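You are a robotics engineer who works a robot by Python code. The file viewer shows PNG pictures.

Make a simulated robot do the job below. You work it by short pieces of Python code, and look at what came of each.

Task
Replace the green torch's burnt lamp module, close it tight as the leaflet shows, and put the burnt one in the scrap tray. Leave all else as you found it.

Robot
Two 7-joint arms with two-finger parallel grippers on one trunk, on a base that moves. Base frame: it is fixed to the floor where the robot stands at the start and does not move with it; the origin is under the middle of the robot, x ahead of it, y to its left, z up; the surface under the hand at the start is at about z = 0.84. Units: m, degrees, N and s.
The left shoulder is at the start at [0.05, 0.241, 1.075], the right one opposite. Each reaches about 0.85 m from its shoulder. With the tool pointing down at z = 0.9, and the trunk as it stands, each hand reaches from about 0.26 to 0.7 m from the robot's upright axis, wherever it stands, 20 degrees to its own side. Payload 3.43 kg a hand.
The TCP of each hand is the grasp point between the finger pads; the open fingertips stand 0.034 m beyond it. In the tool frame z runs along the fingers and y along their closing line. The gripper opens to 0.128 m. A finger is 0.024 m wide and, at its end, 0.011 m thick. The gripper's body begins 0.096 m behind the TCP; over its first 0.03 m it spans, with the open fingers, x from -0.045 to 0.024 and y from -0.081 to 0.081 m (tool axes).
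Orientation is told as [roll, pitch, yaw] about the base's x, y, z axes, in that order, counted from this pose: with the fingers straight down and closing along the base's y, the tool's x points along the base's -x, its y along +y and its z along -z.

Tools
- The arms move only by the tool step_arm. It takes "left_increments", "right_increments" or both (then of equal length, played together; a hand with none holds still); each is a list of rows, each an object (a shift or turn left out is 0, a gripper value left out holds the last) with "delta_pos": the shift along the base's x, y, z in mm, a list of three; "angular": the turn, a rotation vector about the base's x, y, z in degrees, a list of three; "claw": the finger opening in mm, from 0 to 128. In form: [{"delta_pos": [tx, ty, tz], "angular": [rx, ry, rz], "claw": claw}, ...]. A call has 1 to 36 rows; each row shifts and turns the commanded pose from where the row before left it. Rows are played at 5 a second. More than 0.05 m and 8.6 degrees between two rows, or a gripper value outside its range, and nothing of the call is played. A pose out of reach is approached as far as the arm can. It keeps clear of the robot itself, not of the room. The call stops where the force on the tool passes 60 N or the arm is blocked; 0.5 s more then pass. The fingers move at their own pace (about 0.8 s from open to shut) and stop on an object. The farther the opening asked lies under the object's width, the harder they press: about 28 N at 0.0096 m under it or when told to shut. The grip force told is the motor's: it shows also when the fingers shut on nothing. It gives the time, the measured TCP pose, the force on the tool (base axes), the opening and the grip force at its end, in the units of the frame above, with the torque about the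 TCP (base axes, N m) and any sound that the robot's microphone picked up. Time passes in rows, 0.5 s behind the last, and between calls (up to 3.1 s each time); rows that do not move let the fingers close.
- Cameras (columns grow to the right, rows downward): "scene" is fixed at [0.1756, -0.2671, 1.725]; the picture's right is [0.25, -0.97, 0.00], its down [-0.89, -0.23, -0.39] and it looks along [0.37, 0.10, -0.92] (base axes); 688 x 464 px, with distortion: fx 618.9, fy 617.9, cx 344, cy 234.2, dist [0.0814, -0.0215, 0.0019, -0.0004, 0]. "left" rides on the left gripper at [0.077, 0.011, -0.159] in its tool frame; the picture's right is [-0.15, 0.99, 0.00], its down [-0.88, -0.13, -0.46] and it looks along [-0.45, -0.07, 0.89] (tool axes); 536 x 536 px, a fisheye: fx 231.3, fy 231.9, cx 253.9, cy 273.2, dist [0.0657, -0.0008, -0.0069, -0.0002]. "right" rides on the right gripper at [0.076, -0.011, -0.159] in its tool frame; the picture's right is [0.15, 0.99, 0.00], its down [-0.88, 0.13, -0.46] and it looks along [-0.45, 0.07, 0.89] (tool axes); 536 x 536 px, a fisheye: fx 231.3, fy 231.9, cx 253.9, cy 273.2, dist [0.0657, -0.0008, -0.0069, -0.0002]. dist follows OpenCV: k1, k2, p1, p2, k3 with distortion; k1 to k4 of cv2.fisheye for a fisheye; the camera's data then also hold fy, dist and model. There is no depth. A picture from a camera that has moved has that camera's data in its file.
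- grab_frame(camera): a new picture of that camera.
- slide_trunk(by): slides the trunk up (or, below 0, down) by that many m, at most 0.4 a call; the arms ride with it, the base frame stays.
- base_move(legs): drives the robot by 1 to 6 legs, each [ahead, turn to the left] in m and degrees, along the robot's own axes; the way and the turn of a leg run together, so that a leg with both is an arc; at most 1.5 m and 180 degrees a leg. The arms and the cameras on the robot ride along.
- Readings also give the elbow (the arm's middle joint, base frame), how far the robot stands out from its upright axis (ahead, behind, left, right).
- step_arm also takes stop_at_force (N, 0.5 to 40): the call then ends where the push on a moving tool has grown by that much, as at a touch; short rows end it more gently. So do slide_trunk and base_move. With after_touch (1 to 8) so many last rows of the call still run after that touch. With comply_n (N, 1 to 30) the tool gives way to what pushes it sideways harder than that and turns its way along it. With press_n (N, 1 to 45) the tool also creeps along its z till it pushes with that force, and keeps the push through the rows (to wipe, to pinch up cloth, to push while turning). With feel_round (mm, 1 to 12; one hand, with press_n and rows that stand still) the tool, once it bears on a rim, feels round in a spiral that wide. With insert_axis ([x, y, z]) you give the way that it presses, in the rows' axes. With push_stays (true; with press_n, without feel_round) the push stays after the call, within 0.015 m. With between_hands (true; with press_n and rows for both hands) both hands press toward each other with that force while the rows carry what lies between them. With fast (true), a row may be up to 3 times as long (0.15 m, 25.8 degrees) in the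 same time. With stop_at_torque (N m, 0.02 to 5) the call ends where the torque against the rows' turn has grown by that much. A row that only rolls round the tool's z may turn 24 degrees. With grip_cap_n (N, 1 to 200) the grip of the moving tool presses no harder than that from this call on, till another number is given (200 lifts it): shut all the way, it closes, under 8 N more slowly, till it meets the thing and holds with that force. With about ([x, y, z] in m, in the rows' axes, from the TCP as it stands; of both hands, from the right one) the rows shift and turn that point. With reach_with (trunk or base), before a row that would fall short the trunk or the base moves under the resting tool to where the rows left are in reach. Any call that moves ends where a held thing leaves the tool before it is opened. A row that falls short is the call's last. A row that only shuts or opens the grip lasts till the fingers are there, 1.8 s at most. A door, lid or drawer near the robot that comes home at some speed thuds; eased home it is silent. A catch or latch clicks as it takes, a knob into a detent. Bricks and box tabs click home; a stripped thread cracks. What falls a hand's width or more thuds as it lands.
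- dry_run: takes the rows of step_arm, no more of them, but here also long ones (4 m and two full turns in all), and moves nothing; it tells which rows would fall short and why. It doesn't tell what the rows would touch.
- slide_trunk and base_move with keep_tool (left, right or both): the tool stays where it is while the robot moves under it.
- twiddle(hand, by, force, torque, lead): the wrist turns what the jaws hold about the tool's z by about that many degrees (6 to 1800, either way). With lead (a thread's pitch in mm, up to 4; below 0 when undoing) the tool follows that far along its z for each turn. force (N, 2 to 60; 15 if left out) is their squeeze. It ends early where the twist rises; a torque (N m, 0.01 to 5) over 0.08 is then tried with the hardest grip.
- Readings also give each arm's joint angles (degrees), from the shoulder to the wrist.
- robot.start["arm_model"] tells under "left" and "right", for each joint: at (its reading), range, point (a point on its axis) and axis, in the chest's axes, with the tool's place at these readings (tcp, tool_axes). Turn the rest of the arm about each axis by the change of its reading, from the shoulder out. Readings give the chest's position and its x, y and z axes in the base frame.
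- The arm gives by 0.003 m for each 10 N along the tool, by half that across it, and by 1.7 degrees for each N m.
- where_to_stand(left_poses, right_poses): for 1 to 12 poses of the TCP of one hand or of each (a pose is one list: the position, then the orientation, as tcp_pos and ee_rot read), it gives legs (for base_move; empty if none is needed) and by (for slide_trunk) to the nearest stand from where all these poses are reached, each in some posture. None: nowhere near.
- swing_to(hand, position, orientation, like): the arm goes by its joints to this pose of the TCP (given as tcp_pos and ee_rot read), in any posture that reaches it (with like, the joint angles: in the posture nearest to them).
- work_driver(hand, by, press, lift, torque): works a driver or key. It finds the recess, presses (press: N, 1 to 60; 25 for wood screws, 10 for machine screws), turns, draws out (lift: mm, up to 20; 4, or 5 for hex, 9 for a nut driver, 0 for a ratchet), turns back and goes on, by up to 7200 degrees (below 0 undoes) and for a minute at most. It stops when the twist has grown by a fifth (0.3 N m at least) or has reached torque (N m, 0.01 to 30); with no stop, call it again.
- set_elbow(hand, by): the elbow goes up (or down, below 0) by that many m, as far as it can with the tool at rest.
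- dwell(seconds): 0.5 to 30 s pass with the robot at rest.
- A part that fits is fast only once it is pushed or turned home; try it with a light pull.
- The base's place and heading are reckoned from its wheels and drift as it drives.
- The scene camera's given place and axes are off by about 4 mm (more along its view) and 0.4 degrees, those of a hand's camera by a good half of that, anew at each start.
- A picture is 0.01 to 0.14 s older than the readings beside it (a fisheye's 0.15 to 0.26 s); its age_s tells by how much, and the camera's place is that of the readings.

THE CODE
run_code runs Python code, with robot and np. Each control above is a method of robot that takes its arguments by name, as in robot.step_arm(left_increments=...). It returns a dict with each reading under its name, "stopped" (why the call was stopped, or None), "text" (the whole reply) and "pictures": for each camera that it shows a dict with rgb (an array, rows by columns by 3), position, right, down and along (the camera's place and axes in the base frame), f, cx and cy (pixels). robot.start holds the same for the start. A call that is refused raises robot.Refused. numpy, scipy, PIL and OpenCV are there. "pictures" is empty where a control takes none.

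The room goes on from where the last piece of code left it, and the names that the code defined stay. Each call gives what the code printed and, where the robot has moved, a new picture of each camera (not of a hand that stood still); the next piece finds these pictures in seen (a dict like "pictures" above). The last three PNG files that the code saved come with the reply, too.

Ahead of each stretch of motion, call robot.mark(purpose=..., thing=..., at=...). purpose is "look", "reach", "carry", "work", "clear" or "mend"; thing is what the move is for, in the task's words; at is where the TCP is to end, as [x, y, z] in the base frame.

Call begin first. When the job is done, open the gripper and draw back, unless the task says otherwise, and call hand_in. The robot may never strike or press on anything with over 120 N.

Request:
begin()

```text
The code runs in /workdir/runs/start0.
clock: 0.0
left_tcp_pos: [0.4395, 0.0305, 1.147]
left_ee_rot: [0.0, -0.1, 0.1]
left_wrist_force: [-0.6, 0.1, -0.8]
left_torque: [0.0, 0.0, -0.01]
left_gripper_width: 0.1281
left_gripper_force: 0.1
left_joint angles: [128.1, 8.0, -89.4, 63.3, -57.4, 111.0, -118.2]
left_elbow: [0.2946, 0.2662, 1.2701]
right_tcp_pos: [0.3214, -0.3941, 1.1168]
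right_ee_rot: [0.0, 0.0, 0.0]
right_wrist_force: [0.2, 1.5, 0.0]
right_torque: [-0.02, 0.03, 0.01]
right_gripper_width: 0.1283
right_gripper_force: 0.1
right_joint angles: [-1.3, 118.5, 33.7, 101.4, -52.9, 111.3, -152.2]
right_elbow: [0.069, -0.5088, 1.2303]
trunk travel left (down, up): [-0.246, 0.155]
robot x, y, heading: [0.0, 0.0008, -0.0]
stands out: [0.486, 0.28, 0.326, 0.58]
chest position: [0.0004, 0.0004, 1.0746]
chest axes: [[1.0, 0.0, 0.0], [0.0, 1.0, 0.0], [0.0, 0.0, 1.0]]
at 0 s; pictures: scene, right, left
```

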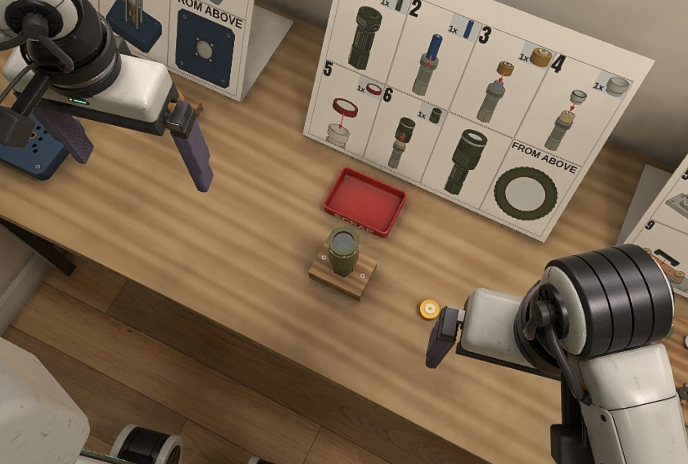

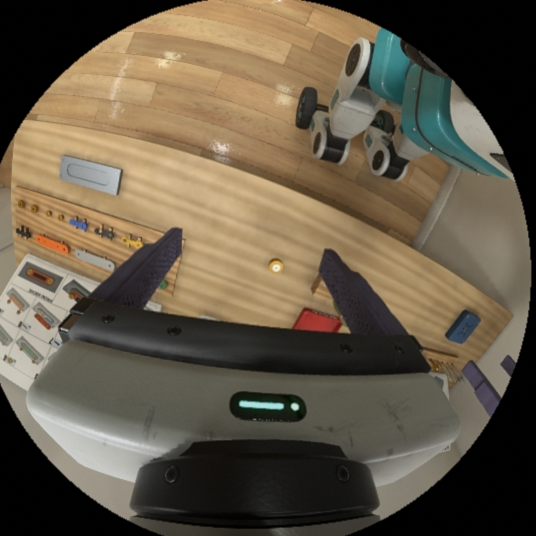

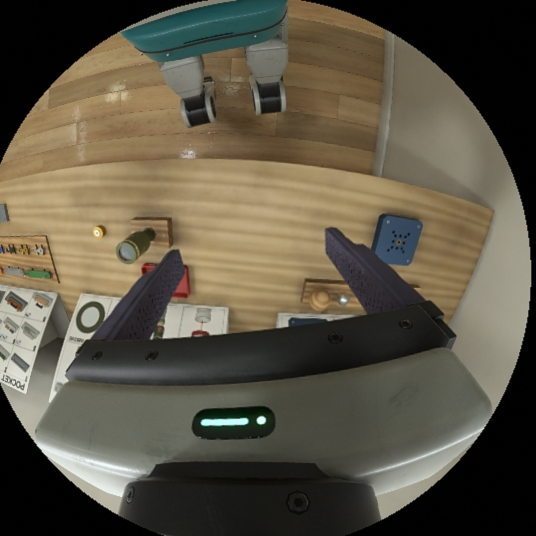

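```python
import cv2
from PIL import Image
print(robot.start.keys())
P=robot.start['pictures']
for k,v in P.items():
    print(k,{a:b for a,b in v.items() if a!='rgb'})
def crop(rgb,box,s,name):
    im=Image.fromarray(rgb).crop(box); im=im.resize((int(im.width*s),int(im.height*s)),Image.LANCZOS); im.save(name)
sc=[robot.grab_frame(camera='scene')['pictures']['scene']['rgb'] for i in range(6)]
av=np.mean(sc,axis=0).astype(np.uint8)
crop(av,(295,0,665,250),4,'a.png')
crop(av,(290,160,460,330),6,'b.png')
print(robot.start['arm_model'])
```

```text
dict_keys(['stopped', 'text', 'clock', 'left_tcp_pos', 'left_ee_rot', 'left_wrist_force', 'left_torque', 'left_gripper_width', 'left_gripper_force', 'left_joint angles', 'left_elbow', 'right_tcp_pos', 'right_ee_rot', 'right_wrist_force', 'right_torque', 'right_gripper_width', 'right_gripper_force', 'right_joint angles', 'right_elbow', 'trunk travel left (down, up)', 'robot x, y, heading', 'stands out', 'chest position', 'chest axes', 'pictures', 'arm_model'])
scene {'position': array([ 0.1756, -0.2671,  1.725 ]), 'right': array([ 0.2521, -0.9677,  0.    ]), 'down': array([-0.893 , -0.2327, -0.3854]), 'along': array([ 0.3729,  0.0972, -0.9228]), 'f': 618.9, 'cx': 344.0, 'cy': 234.2, 'fy': 617.9, 'dist': array([ 0.0814, -0.0215,  0.0019, -0.0004,  0.    ]), 'model': 'radial', 'age_s': 0.036}
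right {'position': array([ 0.2458, -0.4049,  1.2764]), 'right': array([-1.451e-01,  9.894e-01,  4.000e-04]), 'down': array([0.8811, 0.1291, 0.455 ]), 'along': array([ 0.4501,  0.0664, -0.8905]), 'f': 231.3, 'cx': 253.9, 'cy': 273.2, 'fy': 231.9, 'dist': array([ 0.0657, -0.0008, -0.0069, -0.0002]), 'model': 'fisheye', 'age_s': 0.228}
left {'position': array([0.3628, 0.041 , 1.3081]), 'right': array([ 1.442e-01,  9.896e-01, -6.000e-04]), 'down': array([ 0.8811, -0.1281,  0.4553]), 'along': array([ 0.4505, -0.0661, -0.8904]), 'f': 231.3, 'cx': 253.9, 'cy': 273.2, 'fy': 231.9, 'dist': array([ 0.0657, -0.0008, -0.0069, -0.0002]), 'model': 'fisheye', 'age_s': 0.208}
{'left': {'at': [128.07, 8.01, -89.39, 63.27, -57.43, 110.98, -118.23], 'range': [[-66.0, 170.0], [-23.0, 147.0], [-147.0, 147.0], [2.0, 144.0], [-164.0, 164.0], [-115.0, 115.0], [-172.0, 172.0]], 'point': [[0.05, 0.1767, 0.0], [0.05, 0.2411, 0.0], [0.1225, 0.2541, 0.0568], [0.2937, 0.2645, 0.1912], [0.3492, 0.1971, 0.2357], [0.4396, 0.0294, 0.3089], [0.4396, 0.0294, 0.2539]], 'axis': [[0.0, -1.0, 0.0], [-0.6166, 0.0, 0.7873], [-0.7796, -0.1393, -0.6106], [0.6177, -0.0106, -0.7863], [-0.4428, 0.8217, -0.3589], [0.8802, 0.4745, 0.0005], [-0.0009, 0.0006, 1.0]], 'slides': [False, False, False, False, False, False, False], 'tcp': [0.4398, 0.0293, 0.0729], 'tool_axes': [[-1.0, -0.0017, -0.0009], [-0.0017, 1.0, -0.0006], [0.0009, -0.0006, -1.0]]}, 'right': {'at': [-1.34, 118.53, 33.73, 101.45, -52.95, 111.34, -152.16], 'range': [[-66.0, 170.0], [-23.0, 147.0], [-147.0, 147.0], [2.0, 144.0], [-164.0, 164.0], [-115.0, 115.0], [-172.0, 172.0]], 'point': [[0.05, -0.1768, 0.0], [0.05, -0.2412, 0.0], [0.051, -0.3229, 0.0444], [0.0703, -0.5082, 0.1574], [0.153, -0.4827, 0.2036], [0.321, -0.3941, 0.2779], [0.3211, -0.3941, 0.2229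]], 'axis': [[0.0, -1.0, 0.0], [-0.9997, 0.0, 0.0234], [0.0112, -0.8786, 0.4775], [-0.538, 0.3972, 0.7435], [0.8239, 0.4343, 0.3642], [-0.4664, 0.8846, 0.0003], [0.0002, 0.0004, -1.0]], 'slides': [False, False, False, False, False, False, False], 'tcp': [0.3211, -0.394, 0.0419], 'tool_axes': [[-1.0, 0.0006, -0.0002], [0.0006, 1.0, 0.0004], [0.0002, 0.0004, -1.0]]}}
at 0 s; pictures: a.png, b.png
```

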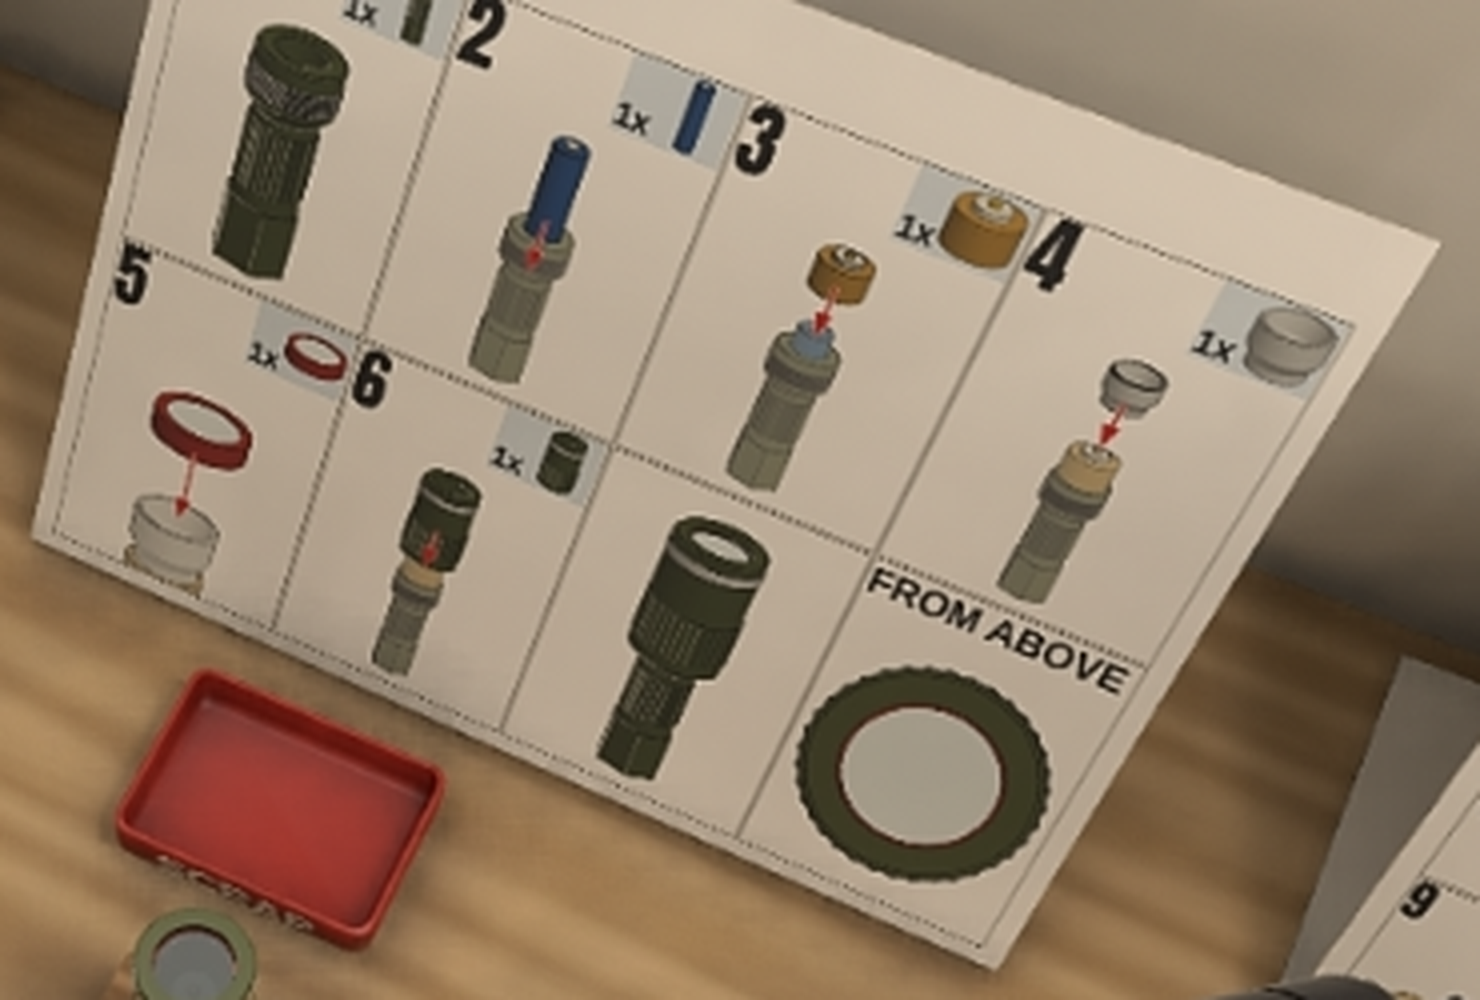

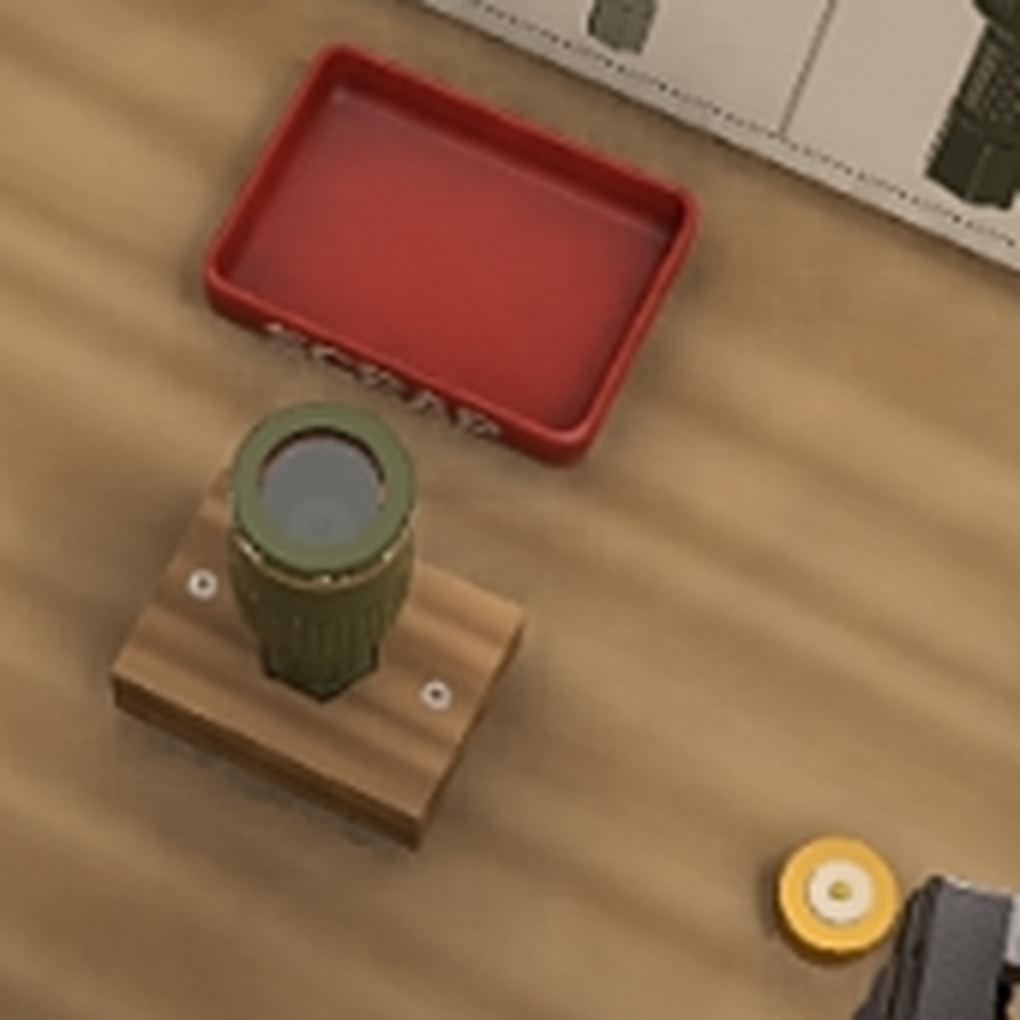

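```python
def avgpic(cam,n=6):
    ps=[robot.grab_frame(camera=cam)['pictures'][cam] for i in range(n)]
    p=dict(ps[-1]); p['rgb']=np.mean([q['rgb'] for q in ps],axis=0).round().astype(np.uint8); return p
def Kof(p): return np.array([[p['f'],0,p['cx']],[0,p['fy'],p['cy']],[0,0,1.]])
def Rof(p):
    R=np.array([p['right'],p['down'],p['along']]).T
    u,s,vt=np.linalg.svd(R); return u@vt
def ray(p,uv):
    uv=np.array(uv,float).reshape(-1,1,2)
    if p['model']=='fisheye': n=cv2.fisheye.undistortPoints(uv,Kof(p),np.array(p['dist'],float))
    else: n=cv2.undistortPoints(uv,Kof(p),np.array(p['dist'],float))
    n=n.reshape(-1,2); d=np.c_[n,np.ones(len(n))]@Rof(p).T
    d/=np.linalg.norm(d,axis=1)[:,None]
    return d if len(d)>1 else d[0]
def proj(p,X):
    X=np.array(X,float).reshape(-1,3); c=((X-p['position'])@Rof(p)).reshape(-1,1,3)
    if p['model']=='fisheye': uv,_=cv2.fisheye.projectPoints(c,np.zeros(3),np.zeros(3),Kof(p),np.array(p['dist'],float))
    else: uv,_=cv2.projectPoints(c,np.zeros(3),np.zeros(3),Kof(p),np.array(p['dist'],float))
    uv=uv.reshape(-1,2); return uv if len(uv)>1 else uv[0]
def onz(p,uv,z):
    d=ray(p,uv); return p['position']+d*(z-p['position'][2])/d[2]
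def tri(obs):
    A=np.zeros((3,3));b=np.zeros(3)
    for p,uv in obs:
        d=ray(p,uv);M=np.eye(3)-np.outer(d,d);A+=M;b+=M@p['position']
    X=np.linalg.solve(A,b)
    return X,[np.round(proj(p,X)-uv,1) for p,uv in obs]
S0=avgpic('scene');L0=avgpic('left');R0=avgpic('right')
crop(L0['rgb'],(80,195,200,305),8,'a.png')
crop(R0['rgb'],(240,230,360,340),8,'b.png')
# rectify leaflet
src=np.float32([[303,133],[544,242],[655,60],[348,-58]])
H=cv2.getPerspectiveTransform(src,np.float32([[0,1000],[1600,1000],[1600,0],[0,0]]))
Image.fromarray(cv2.warpPerspective(S0['rgb'],H,(1600,1000),flags=cv2.INTER_CUBIC)).save('c.png')
```

```text
at 0 s; pictures: a.png, b.png, c.png
```

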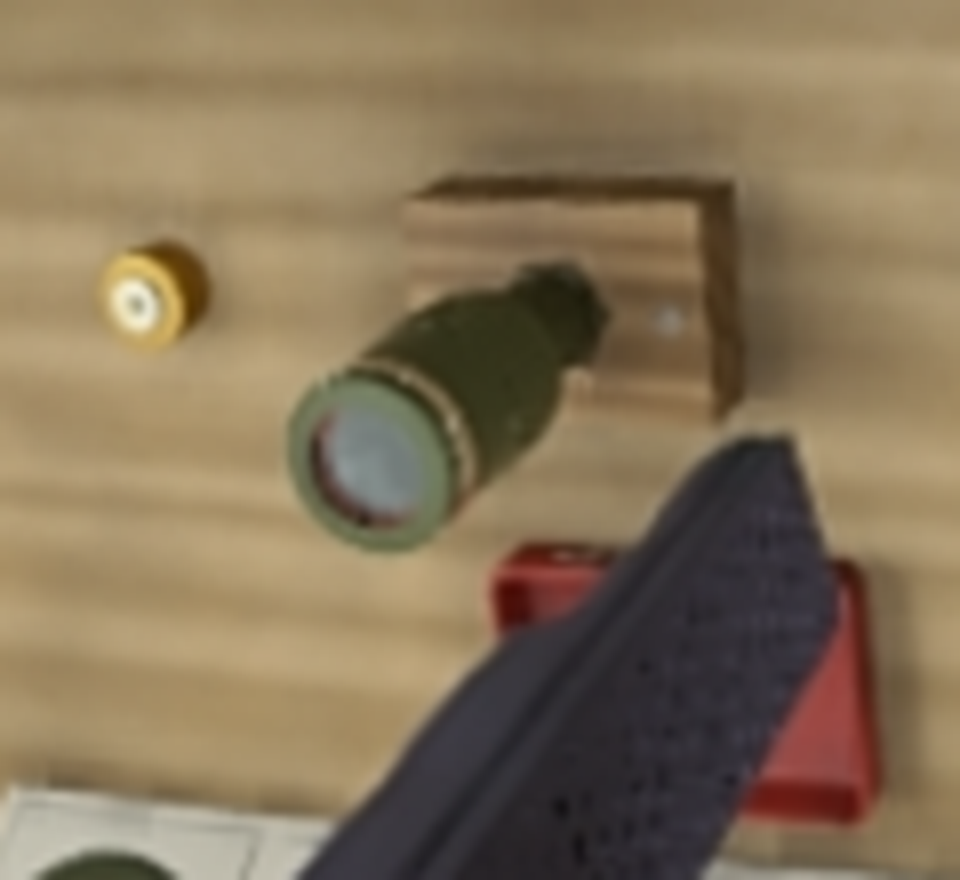

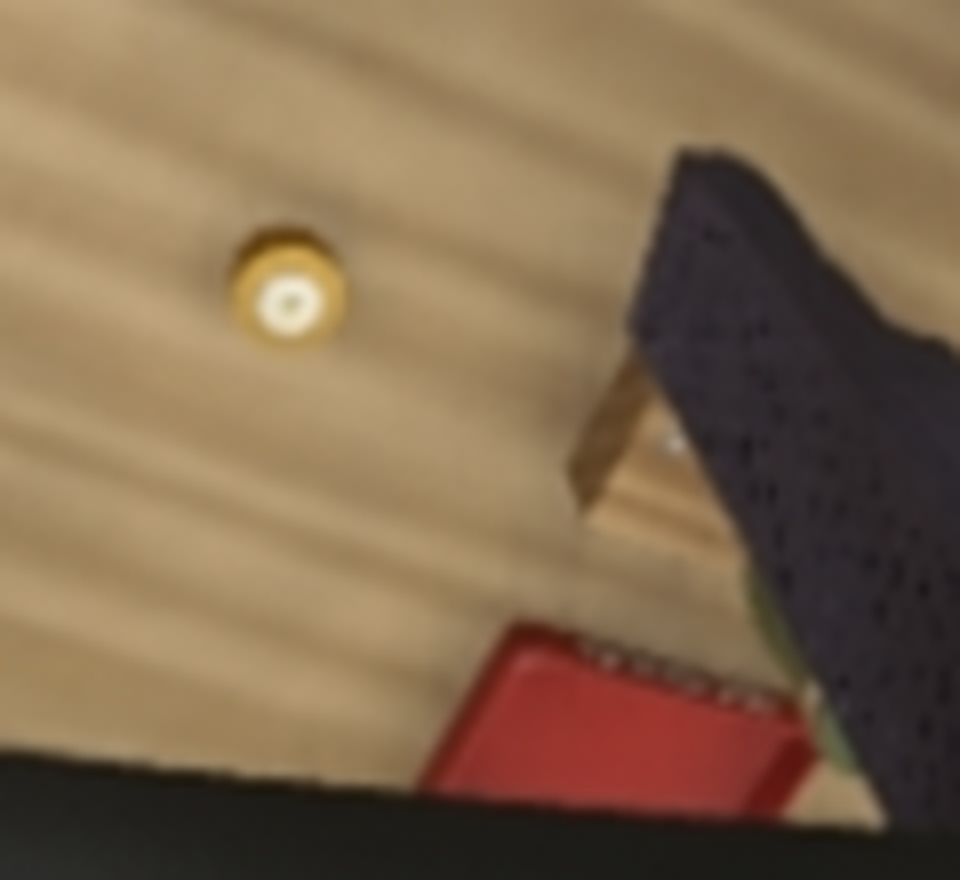

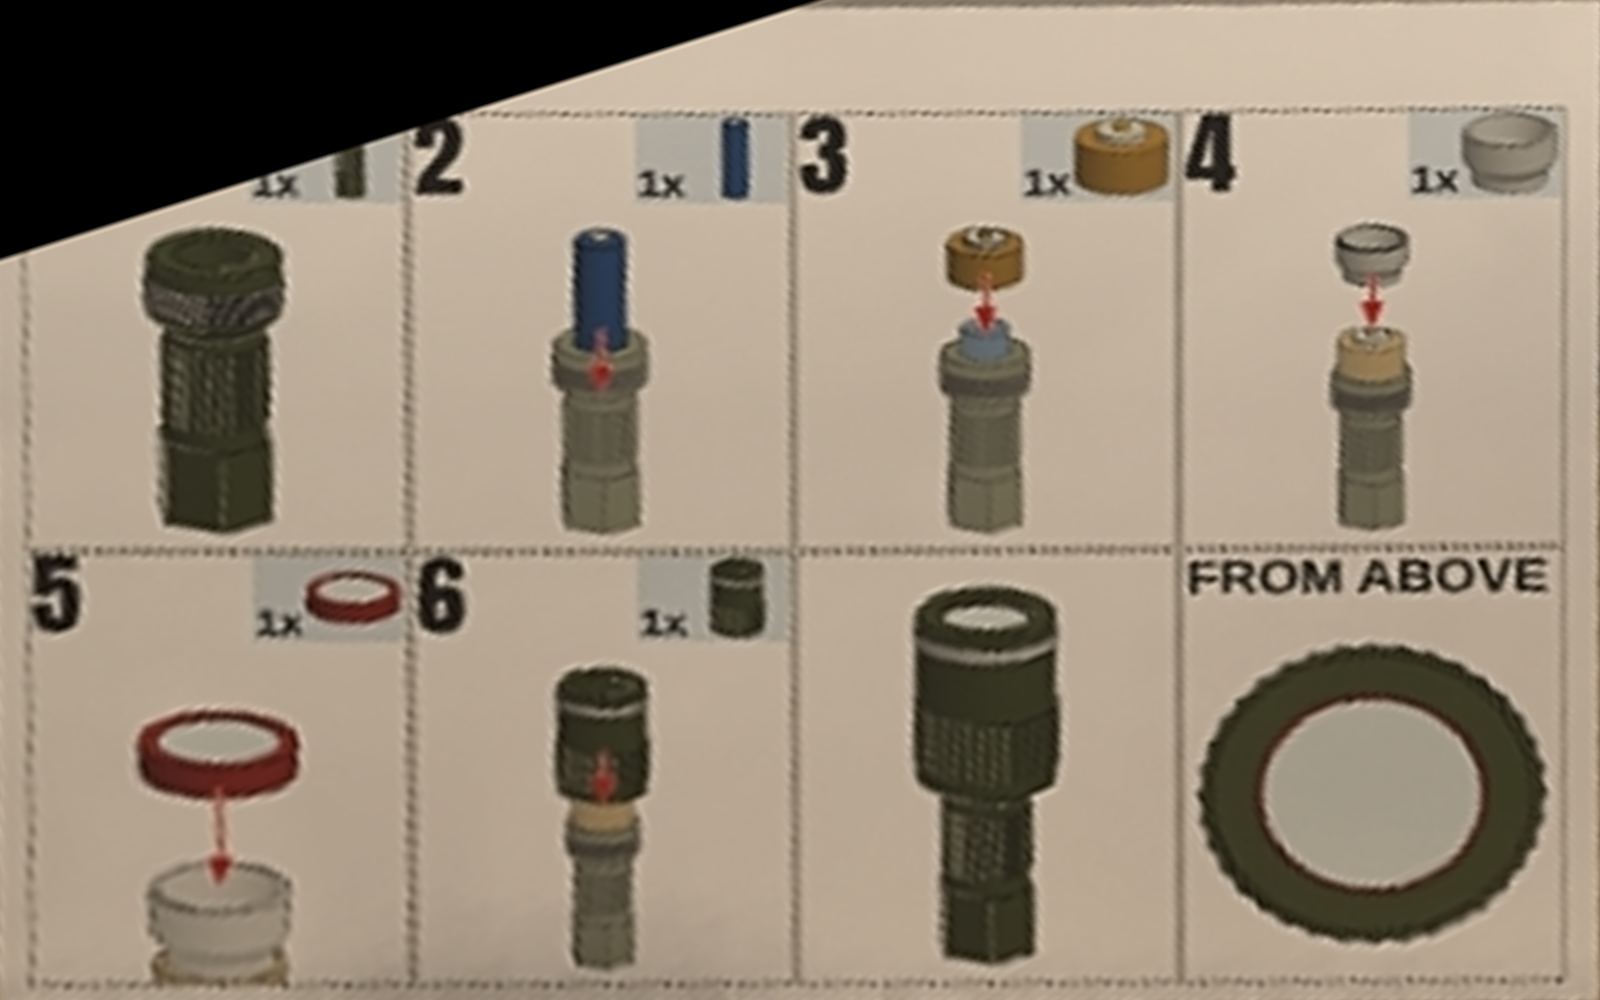

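```python
def px(box,s,X,Y): return np.array([box[0]+X/s-0.5,box[1]+Y/s-0.5])
sb=lambda X,Y:px((290,160),6,X,Y); lb=lambda X,Y:px((80,195),8,X,Y); rb=lambda X,Y:px((240,230),8,X,Y)
print('LED',tri([(S0,sb(840,890)),(L0,lb(136,304)),(R0,rb(291,302))]))
print('LED LR',tri([(L0,lb(136,304)),(R0,rb(291,302))]))
print('head top',tri([(S0,sb(323,485)),(L0,lb(370,463))]))
print('screw L',tri([(S0,sb(202,583)),(L0,lb(670,320))]))
print('screw R',tri([(S0,sb(436,694)),(R0,rb(676,441))]))
print('stand corner',tri([(S0,sb(113,670)),(L0,lb(697,203))]))
print('stand corner bottom',tri([(S0,sb(115,706)),(L0,lb(735,183))]))
print('stand corner2',tri([(S0,sb(420,818)),(L0,lb(406,201))]))
for n,uv,z in [('head L',sb(232,485),0.98),('head R',sb(414,485),0.98),('mod L',sb(778,895),.857),('mod R',sb(898,895),.857),('tray1',sb(332,45),.86),('tray2',sb(697,195),.86),('tray3',sb(578,447),.86),('tray4',sb(205,272),.86),('leafL',(303,133),.84),('leafR',(544,242),.84),('edge1',(0,217),.84),('edge2',(500,463),.84)]:
    print(n,onz(S0,uv,z).round(4))
```

```text
LED (array([ 0.43790825, -0.32862832,  0.86340118]), [array([2.5, 4.8]), array([0.9, 1.3]), array([1.8, 1.5])])
LED LR (array([ 0.43552434, -0.33229001,  0.86085095]), [array([-0. ,  0.3]), array([ 0.1, -0.3])])
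head top (array([ 0.46394532, -0.18968621,  0.97992879]), [array([-1. ,  2.8]), array([0.1, 2.3])])
screw L (array([ 0.46994596, -0.15768644,  0.88366429]), [array([-1. ,  2.3]), array([-0. ,  1.8])])
screw R (array([ 0.47109231, -0.21674548,  0.84607408]), [array([-0.9,  1.2]), array([-0.6,  0.9])])
stand corner (array([ 0.44287769, -0.1426189 ,  0.88330964]), [array([-1.3,  2.5]), array([-0.1,  2.1])])
stand corner bottom (array([ 0.44351387, -0.14194322,  0.85690275]), [array([-1. ,  1.9]), array([-0.1,  1.5])])
stand corner2 (array([ 0.42668995, -0.22251866,  0.88046499]), [array([-1.2,  2.5]), array([-0.1,  1.9])])
head L [ 0.4631 -0.1709  0.98  ]
head R [ 0.4731 -0.2091  0.98  ]
mod L [ 0.4409 -0.3101  0.857 ]
mod R [ 0.4482 -0.3379  0.857 ]
tray1 [ 0.6375 -0.1481  0.86  ]
tray2 [ 0.6185 -0.251   0.86  ]
tray3 [ 0.5415 -0.2372  0.86  ]
tray4 [ 0.5649 -0.1332  0.86  ]
leafL [ 0.6926 -0.0621  0.84  ]
leafR [ 0.598  -0.4732  0.84  ]
edge1 [0.4286 0.3438 0.84  ]
edge2 [ 0.2675 -0.4566  0.84  ]
at 0 s; pictures: none, as the robot has not moved
```

```python
from scipy.spatial.transform import Rotation as Rot
LED0=tri([(L0,lb(136,304)),(R0,rb(291,302))])[0]
off=proj(S0,LED0)-sb(840,890); print(off)
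for n,a,b in [('head',(323,485),(370,463)),('screwL',(202,583),(670,320)),('corner',(113,670),(697,203)),('cornerb',(115,706),(735,183)),('corner2',(420,818),(406,201))]:
    print(n,tri([(S0,sb(*a)+off),(L0,lb(*b))]))
T0=np.diag([-1.,1,-1])
def Rtool(rpy): return Rot.from_euler('xyz',rpy,degrees=True).as_matrix()@T0
st=robot.start
Rt=Rtool(st['right_ee_rot']);tp=np.array(st['right_tcp_pos'])
print('cam in tool',Rt.T@(R0['position']-tp), (Rt.T@Rof(R0)).round(4))
def show(p,box,s,name,pts=(),polys=()):
    im=np.array(Image.fromarray(p['rgb']).crop(box).resize((int((box[2]-box[0])*s),int((box[3]-box[1])*s)),Image.BICUBIC))
    f=lambda uv:((np.array(uv)+0.5-np.array(box[:2]))*s)
    for uv in pts:
        cv2.drawMarker(im,tuple(int(round(x)) for x in f(uv)),(0,255,255),cv2.MARKER_CROSS,12,1)
    for pl in polys:
        cv2.polylines(im,[np.round(f(pl)*16).astype(np.int32)],True,(0,255,255),1,cv2.LINE_AA,4)
    Image.fromarray(im).save(name)
pts=[proj(R0,tp+Rt@np.array([x,y,0.034])) for x in(-.012,.012) for y in (-.075,-.064,.064,.075)]
show(R0,(150,210,350,300),7,'a.png',pts)
print(robot.dry_run(right_increments=[{'delta_pos':[140,200,-90],'angular':[0,0,-100]},{'delta_pos':[0,0,-55]},{'delta_pos':[0,0,90]},{'angular':[0,0,90]},{'delta_pos':[130,0,-160]}])['text'])
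print(robot.dry_run(left_increments=[{'delta_pos':[22,-223,-110]},{'delta_pos':[0,0,-55]}])['text'])
```

```text
[4.45052149 7.45947757]
head (array([ 0.46387149, -0.19701673,  0.96757747]), [array([-0.1,  0.2]), array([0. , 0.2])])
screwL (array([ 0.47076692, -0.16522796,  0.86493214]), [array([ 0., -0.]), array([-0., -0.])])
corner (array([ 0.44312198, -0.14985564,  0.86371847]), [array([-0.2,  0.5]), array([-0. ,  0.4])])
cornerb (array([ 0.44385023, -0.14931001,  0.83576276]), [array([ 0.1, -0.2]), array([ 0. , -0.1])])
corner2 (array([ 0.42579332, -0.23127157,  0.86405028]), [array([-0.2,  0.4]), array([-0. ,  0.3])])
cam in tool [ 0.0756 -0.0108 -0.1596] [[ 1.451e-01 -8.811e-01 -4.501e-01]
 [ 9.894e-01  1.291e-01  6.640e-02]
 [-4.000e-04 -4.550e-01  8.905e-01]]
right hand would fall short: row 5 (row 5: joint 1, 2 at its end (1 is at the shoulder); short by 0.11 m and 0.0 degrees; another posture of the arm reaches the last pose; with reach_with the robot looks for a place from which the rows are in reach)
left hand would fall short: row 1, 2 (row 1: the arm would meet the robot's body; short by 0.106 m and 0.0 degrees; no clear posture reaches the last pose from here; it does with the tool turned by [-30.0, 0.0, 0.0] degrees about the base axes; with reach_with the robot looks for a place from which the rows are in reach)
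at 0 s; pictures: scene, a.png
```

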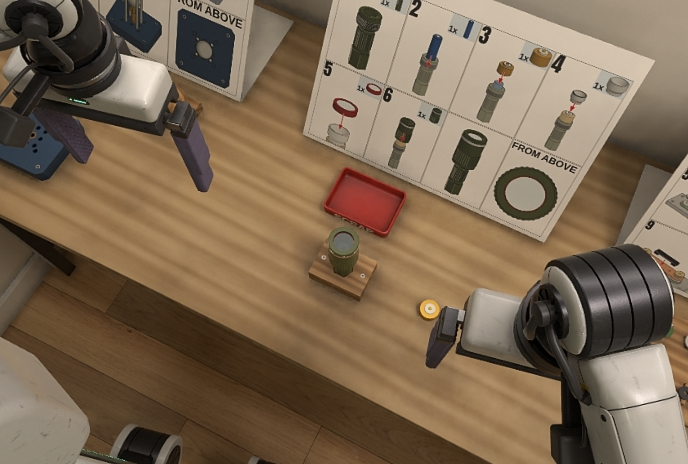

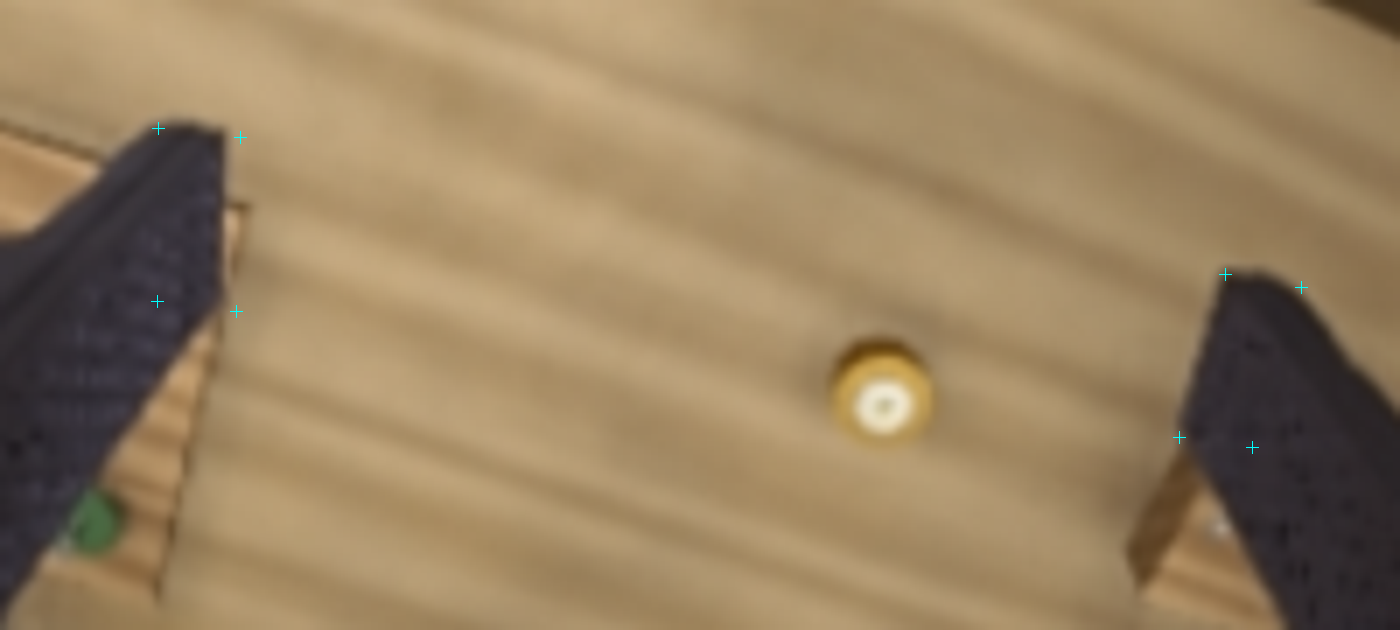

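```python
from scipy.optimize import least_squares
AM=st['arm_model']['right']
def fk(q,chest=np.array([0.0004,0.0004,1.0746])):
    R=np.eye(3);t=np.zeros(3);pts=[]
    for i in range(7):
        a=np.array(AM['axis'][i]);p=np.array(AM['point'][i])
        pts.append(R@p+t+chest)
        Ri=Rot.from_rotvec(a/np.linalg.norm(a)*np.radians(q[i]-AM['at'][i])).as_matrix()
        t=t+R@(p-Ri@p);R=R@Ri
    return R@np.array(AM['tcp'])+t+chest,R@np.array(AM['tool_axes']).T,pts
rg=np.array(AM['range'])
def ik(pos,yaw,q0,chest=np.array([0.0004,0.0004,1.0746]),w=1e-5):
    Rd=Rtool([0,0,yaw])
    def f(q):
        p,R,_=fk(q,chest); return np.r_[p-pos,0.3*Rot.from_matrix(R@Rd.T).as_rotvec(),w*(q-q0)]
    s=least_squares(f,np.clip(q0,rg[:,0]+3.1,rg[:,1]-3.1),bounds=(rg[:,0]+3,rg[:,1]-3))
    return s.x.round(0),round(np.linalg.norm(s.fun[:6]),4),fk(s.x,chest)[2][3].round(3)
for q0 in ([-30,125,50,80,-50,110,-120],[120,50,-90,80,-55,105,-120]):
    for pos in [(.464,-.197,1.07),(.464,-.197,1.01),(.464,-.197,.96),(.58,-.2,.875),(.4355,-.332,.872),(.40,-.27,.872),(.5,-.3,.872)]:
        print(pos,ik(np.array(pos),-12,np.array(q0,float)))
def dr(pts):
    cur=np.array(st['right_tcp_pos']);y=0;rows=[]
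    for p in pts:
        rows.append({'delta_pos':list((np.array(p[:3])-cur)*1000),'angular':[0,0,p[3]-y]});cur=np.array(p[:3]);y=p[3]
    print(robot.dry_run(right_increments=rows)['text'])
dr([(.464,-.197,1.01,-12),(.464,-.197,.95,-12),(.464,-.197,1.0,-12),(.55,-.2,1.0,-12),(.58,-.2,1.0,-12),(.58,-.2,.875,-12)])
dr([(.464,-.197,1.01,-12),(.464,-.197,.95,-12),(.464,-.197,1.07,-12),(.45,-.4,1.0,-12),(.45,-.4,.88,-12),(.464,-.197,1.0,-12),(.55,-.2,.95,-12),(.58,-.2,.875,-12)])
print(robot.where_to_stand(right_poses=[[.464,-.197,1.07,0,0,-12],[.58,-.2,.875,0,0,-12],[.4355,-.332,.872,0,0,-12]])['text'])
```

```text
(0.464, -0.197, 1.07) (array([ -54.,  144.,   79.,   85.,  -62.,  103., -118.]), np.float64(0.0), array([ 0.264, -0.407,  1.227]))
(0.464, -0.197, 1.01) (array([ -49.,  144.,   63.,   93.,  -58.,   89., -120.]), np.float64(0.0), array([ 0.252, -0.41 ,  1.24 ]))
(0.464, -0.197, 0.96) (array([ -50.,  143.,   58.,   97.,  -60.,   81., -119.]), np.float64(0.0), array([ 0.257, -0.412,  1.232]))
(0.58, -0.2, 0.875) (array([ -63.,  144.,   56.,   85.,  -67.,   70., -129.]), np.float64(0.0527), array([ 0.288, -0.41 ,  1.183]))
(0.4355, -0.332, 0.872) (array([ -50.,  122.,   45.,  106.,  -73.,   76., -130.]), np.float64(0.0), array([ 0.194, -0.497,  1.177]))
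(0.4, -0.27, 0.872) (array([ -49.,  126.,   47.,  117.,  -73.,   73., -116.]), np.float64(0.0), array([ 0.205, -0.484,  1.189]))
(0.5, -0.3, 0.872) (array([ -58.,  135.,   49.,   91.,  -67.,   74., -133.]), np.float64(0.0), array([ 0.251, -0.45 ,  1.185]))
(0.464, -0.197, 1.07) (array([ 122.,   36.,  -95.,   85.,  -65.,  106., -117.]), np.float64(0.0), array([ 0.272, -0.409,  1.213]))
(0.464, -0.197, 1.01) (array([ 117.,   40.,  -97.,   93.,  -69.,  100., -114.]), np.float64(0.0), array([ 0.275, -0.423,  1.187]))
(0.464, -0.197, 0.96) (array([ 113.,   42.,  -99.,   97.,  -72.,   95., -113.]), np.float64(0.0), array([ 0.278, -0.431,  1.166]))
(0.58, -0.2, 0.875) (array([ 101.,   27., -104.,   66.,  -77.,   86., -131.]), np.float64(0.0), array([ 0.33 , -0.366,  1.126]))
(0.4355, -0.332, 0.872) (array([ 106.,   65., -104.,  107.,  -83.,   89., -127.]), np.float64(0.0), array([ 0.195, -0.513,  1.111]))
(0.4, -0.27, 0.872) (array([ 106.,   61., -103.,  117.,  -82.,   88., -113.]), np.float64(0.0), array([ 0.211, -0.504,  1.116]))
(0.5, -0.3, 0.872) (array([ 104.,   52., -104.,   91.,  -81.,   87., -129.]), np.float64(0.0), array([ 0.253, -0.471,  1.121]))
right hand would fall short: row 4, 5, 6 (row 4: joint 1, 2 at its end (1 is at the shoulder); short by 0.028 m and 0.0 degrees; another posture of the arm reaches the last pose; with reach_with the robot looks for a place from which the rows are in reach)
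right hand would fall short: row 7, 8 (row 7: joint 1, 2 at its end (1 is at the shoulder); short by 0.024 m and 0.0 degrees; another posture of the arm reaches the last pose; with reach_with the robot looks for a place from which the rows are in reach)
legs: [[0.075, 0.0]]
by: 0.0
at 0 s; pictures: scene
```

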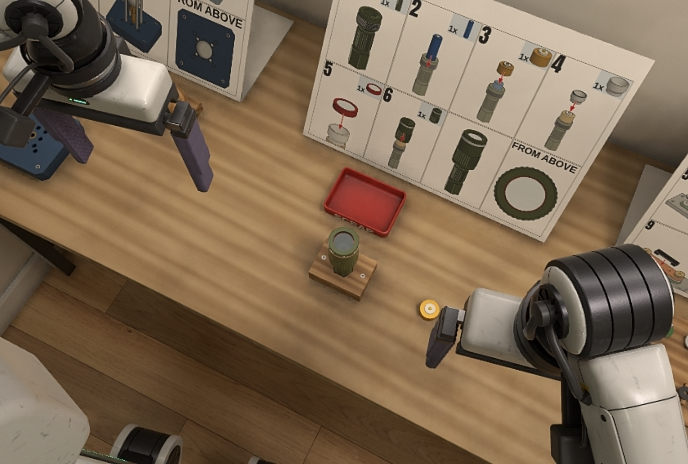

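```python
qa=np.array(st['right_joint angles'])
for q0 in ([122,36,-95,85,-65,106,-60],[135,36,-110,85,-58,100,-60],[150,40,-125,85,-50,90,-60]):
    qb=ik(np.array((.464,-.197,1.05)),-70,np.array(q0,float))[0];print(qb)
    for t in np.linspace(0,1,9):
        p,R,pts=fk(qa+(qb-qa)*t);print('  ',round(t,2),p.round(3),R[:,2].round(2),pts[3].round(2))
```

```text
[121.  38. -96.  88. -66. 104. -58.]
   0.0 [ 0.322 -0.394  1.117] [ 0.  0. -1.] [ 0.07 -0.51  1.23]
   0.12 [ 0.315 -0.432  1.09 ] [ 0.05  0.18 -0.98] [ 0.04 -0.53  1.18]
   0.25 [ 0.324 -0.441  1.054] [ 0.08  0.35 -0.93] [ 0.05 -0.55  1.12]
   0.38 [ 0.35  -0.42   1.021] [ 0.06  0.49 -0.87] [ 0.07 -0.55  1.08]
   0.5 [ 0.383 -0.375  1.003] [ 0.    0.56 -0.83] [ 0.12 -0.54  1.05]
   0.62 [ 0.414 -0.317  1.001] [-0.07  0.54 -0.84] [ 0.18 -0.52  1.05]
   0.75 [ 0.437 -0.261  1.01 ] [-0.11  0.44 -0.89] [ 0.23 -0.49  1.08]
   0.88 [ 0.452 -0.219  1.025] [-0.09  0.25 -0.96] [ 0.26 -0.46  1.14]
   1.0 [ 0.465 -0.201  1.049] [ 0. -0. -1.] [ 0.27 -0.42  1.2 ]
[ 131.   36. -110.   88.  -58.   97.  -62.]
   0.0 [ 0.322 -0.394  1.117] [ 0.  0. -1.] [ 0.07 -0.51  1.23]
   0.12 [ 0.316 -0.43   1.088] [ 0.06  0.21 -0.98] [ 0.04 -0.53  1.18]
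   0.25 [ 0.328 -0.433  1.051] [ 0.08  0.4  -0.91] [ 0.05 -0.55  1.12]
   0.38 [ 0.356 -0.403  1.02 ] [ 0.06  0.55 -0.84] [ 0.08 -0.55  1.08]
   0.5 [ 0.39  -0.35   1.006] [-0.01  0.61 -0.79] [ 0.13 -0.54  1.05]
   0.62 [ 0.418 -0.287  1.007] [-0.1   0.59 -0.8 ] [ 0.19 -0.52  1.07]
   0.75 [ 0.435 -0.231  1.016] [-0.14  0.47 -0.87] [ 0.23 -0.49  1.11]
   0.88 [ 0.448 -0.198  1.029] [-0.11  0.26 -0.96] [ 0.26 -0.45  1.17]
   1.0 [ 0.463 -0.198  1.053] [ 0. -0. -1.] [ 0.25 -0.41  1.24]
[ 140.   32. -125.   88.  -49.   89.  -67.]
   0.0 [ 0.322 -0.394  1.117] [ 0.  0. -1.] [ 0.07 -0.51  1.23]
   0.12 [ 0.317 -0.427  1.084] [ 0.06  0.24 -0.97] [ 0.04 -0.53  1.17]
   0.25 [ 0.332 -0.422  1.045] [ 0.08  0.46 -0.88] [ 0.05 -0.55  1.11]
   0.38 [ 0.364 -0.382  1.016] [ 0.04  0.62 -0.79] [ 0.09 -0.55  1.07]
   0.5 [ 0.397 -0.318  1.006] [-0.06  0.68 -0.73] [ 0.14 -0.54  1.05]
   0.62 [ 0.419 -0.248  1.008] [-0.15  0.64 -0.76] [ 0.2  -0.51  1.08]
   0.75 [ 0.431 -0.194  1.014] [-0.2   0.5  -0.85] [ 0.24 -0.48  1.13]
   0.88 [ 0.444 -0.175  1.022] [-0.14  0.28 -0.95] [ 0.26 -0.44  1.2 ]
   1.0 [ 0.465 -0.198  1.048] [-0.    0.01 -1.  ] [ 0.23 -0.39  1.28]
at 0 s; pictures: none, as the robot has not moved
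```

```python
qb=ik(np.array((.455,-.215,1.08)),-45,np.array([131,36,-108,85,-58,100,-85],float))[0];print(qb)
dm=1
for t in np.linspace(0,1,41):
    p,R,_=fk(qa+(qb-qa)*t)
    dm=min(dm,min((p+R@np.array([0,y,.034]))[2] for y in(-.075,.075)))
print('lowest tip',dm)
robot.mark(purpose='reach',thing="green torch's head",at=[.464,-.197,.965])
r=robot.swing_to(hand='right',position=[.455,-.215,1.08],orientation=[0,0,-45],like=list(qb))
print(r['text'])
LOG={}
def snap(name,n=6):
    rs=[robot.grab_frame(camera='right') for i in range(n)]
    p=dict(rs[-1]['pictures']['right']);p['rgb']=np.mean([q['pictures']['right']['rgb'] for q in rs[1:]],axis=0).round().astype(np.uint8)
    p['r']={k:v for k,v in rs[-1].items() if k!='pictures'};LOG[name]=p;return p
p=snap('s1');print(p['r'],p['position'])
```

```text
[ 132.   38. -107.   87.  -58.  102.  -88.]
lowest tip 0.9502539902938991
clock: 5.4
left_tcp_pos: [0.4395, 0.0306, 1.147]
left_ee_rot: [0.0, -0.1, 0.1]
left_wrist_force: [0.6, 0.3, -0.2]
left_torque: [-0.02, 0.0, -0.02]
left_gripper_width: 0.1281
left_gripper_force: 0.0
left_joint angles: [128.4, 8.0, -89.9, 63.2, -57.0, 110.8, -118.4]
left_elbow: [0.292, 0.2628, 1.2674]
right_tcp_pos: [0.4542, -0.2147, 1.0794]
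right_ee_rot: [-0.1, -0.1, -45.1]
right_wrist_force: [0.9, 0.1, -0.7]
right_torque: [0.01, -0.01, -0.02]
right_gripper_width: 0.1283
right_gripper_force: 0.0
right_joint angles: [129.7, 38.3, -103.2, 86.5, -60.0, 104.0, -86.7]
right_elbow: [0.2469, -0.4161, 1.2353]
trunk travel left (down, up): [-0.246, 0.155]
robot x, y, heading: [0.0, 0.0008, -0.0]
stands out: [0.521, 0.28, 0.326, 0.487]
chest position: [0.0004, 0.0005, 1.0743]
chest axes: [[1.0, 0.0, 0.0], [0.0, 1.0, -0.0001], [0.0, 0.0001, 1.0]]
{'stopped': None, 'text': 'taken', 'taken': ''} [ 0.3935 -0.168   1.2404]
at 5 s; pictures: scene, right
```

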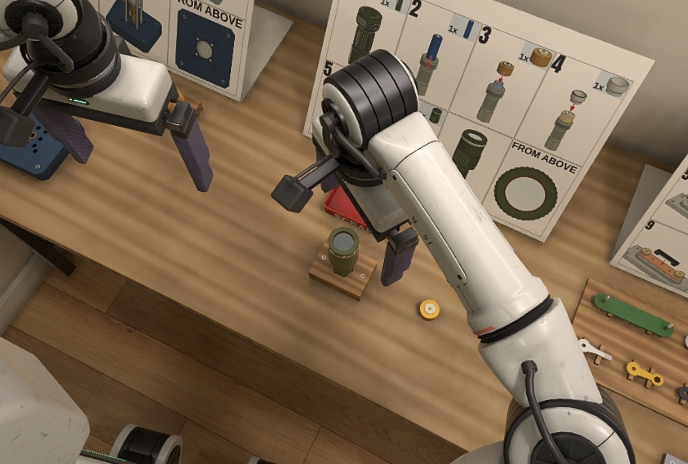

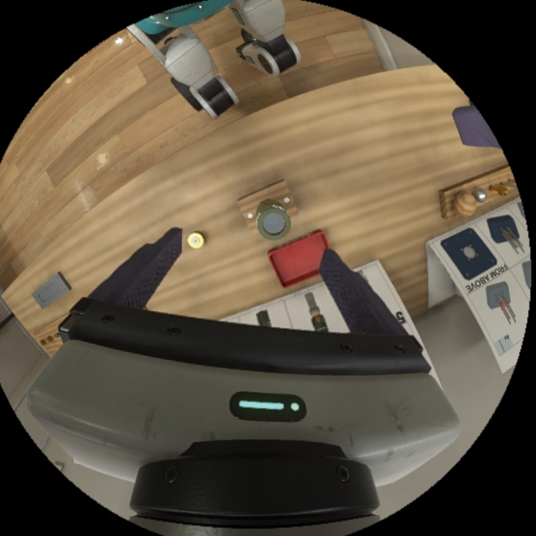

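```python
from scipy.ndimage import map_coordinates, gaussian_filter
LOG['s1']['r']=r
def circ(c,rad,n=72):
    a=np.linspace(0,2*np.pi,n,endpoint=False);return np.array(c)+rad*np.c_[np.cos(a),np.sin(a),0*a]
p=LOG['s1']
show(p,(175,170,335,295),8,'a.png',[proj(p,LED0)],[proj(p,circ((.4639,-.197,.9676),.02))])
S1=avgpic('scene');show(S1,(290,160,460,330),6,'b.png')
```

```text
at 5 s; pictures: a.png, b.png
```

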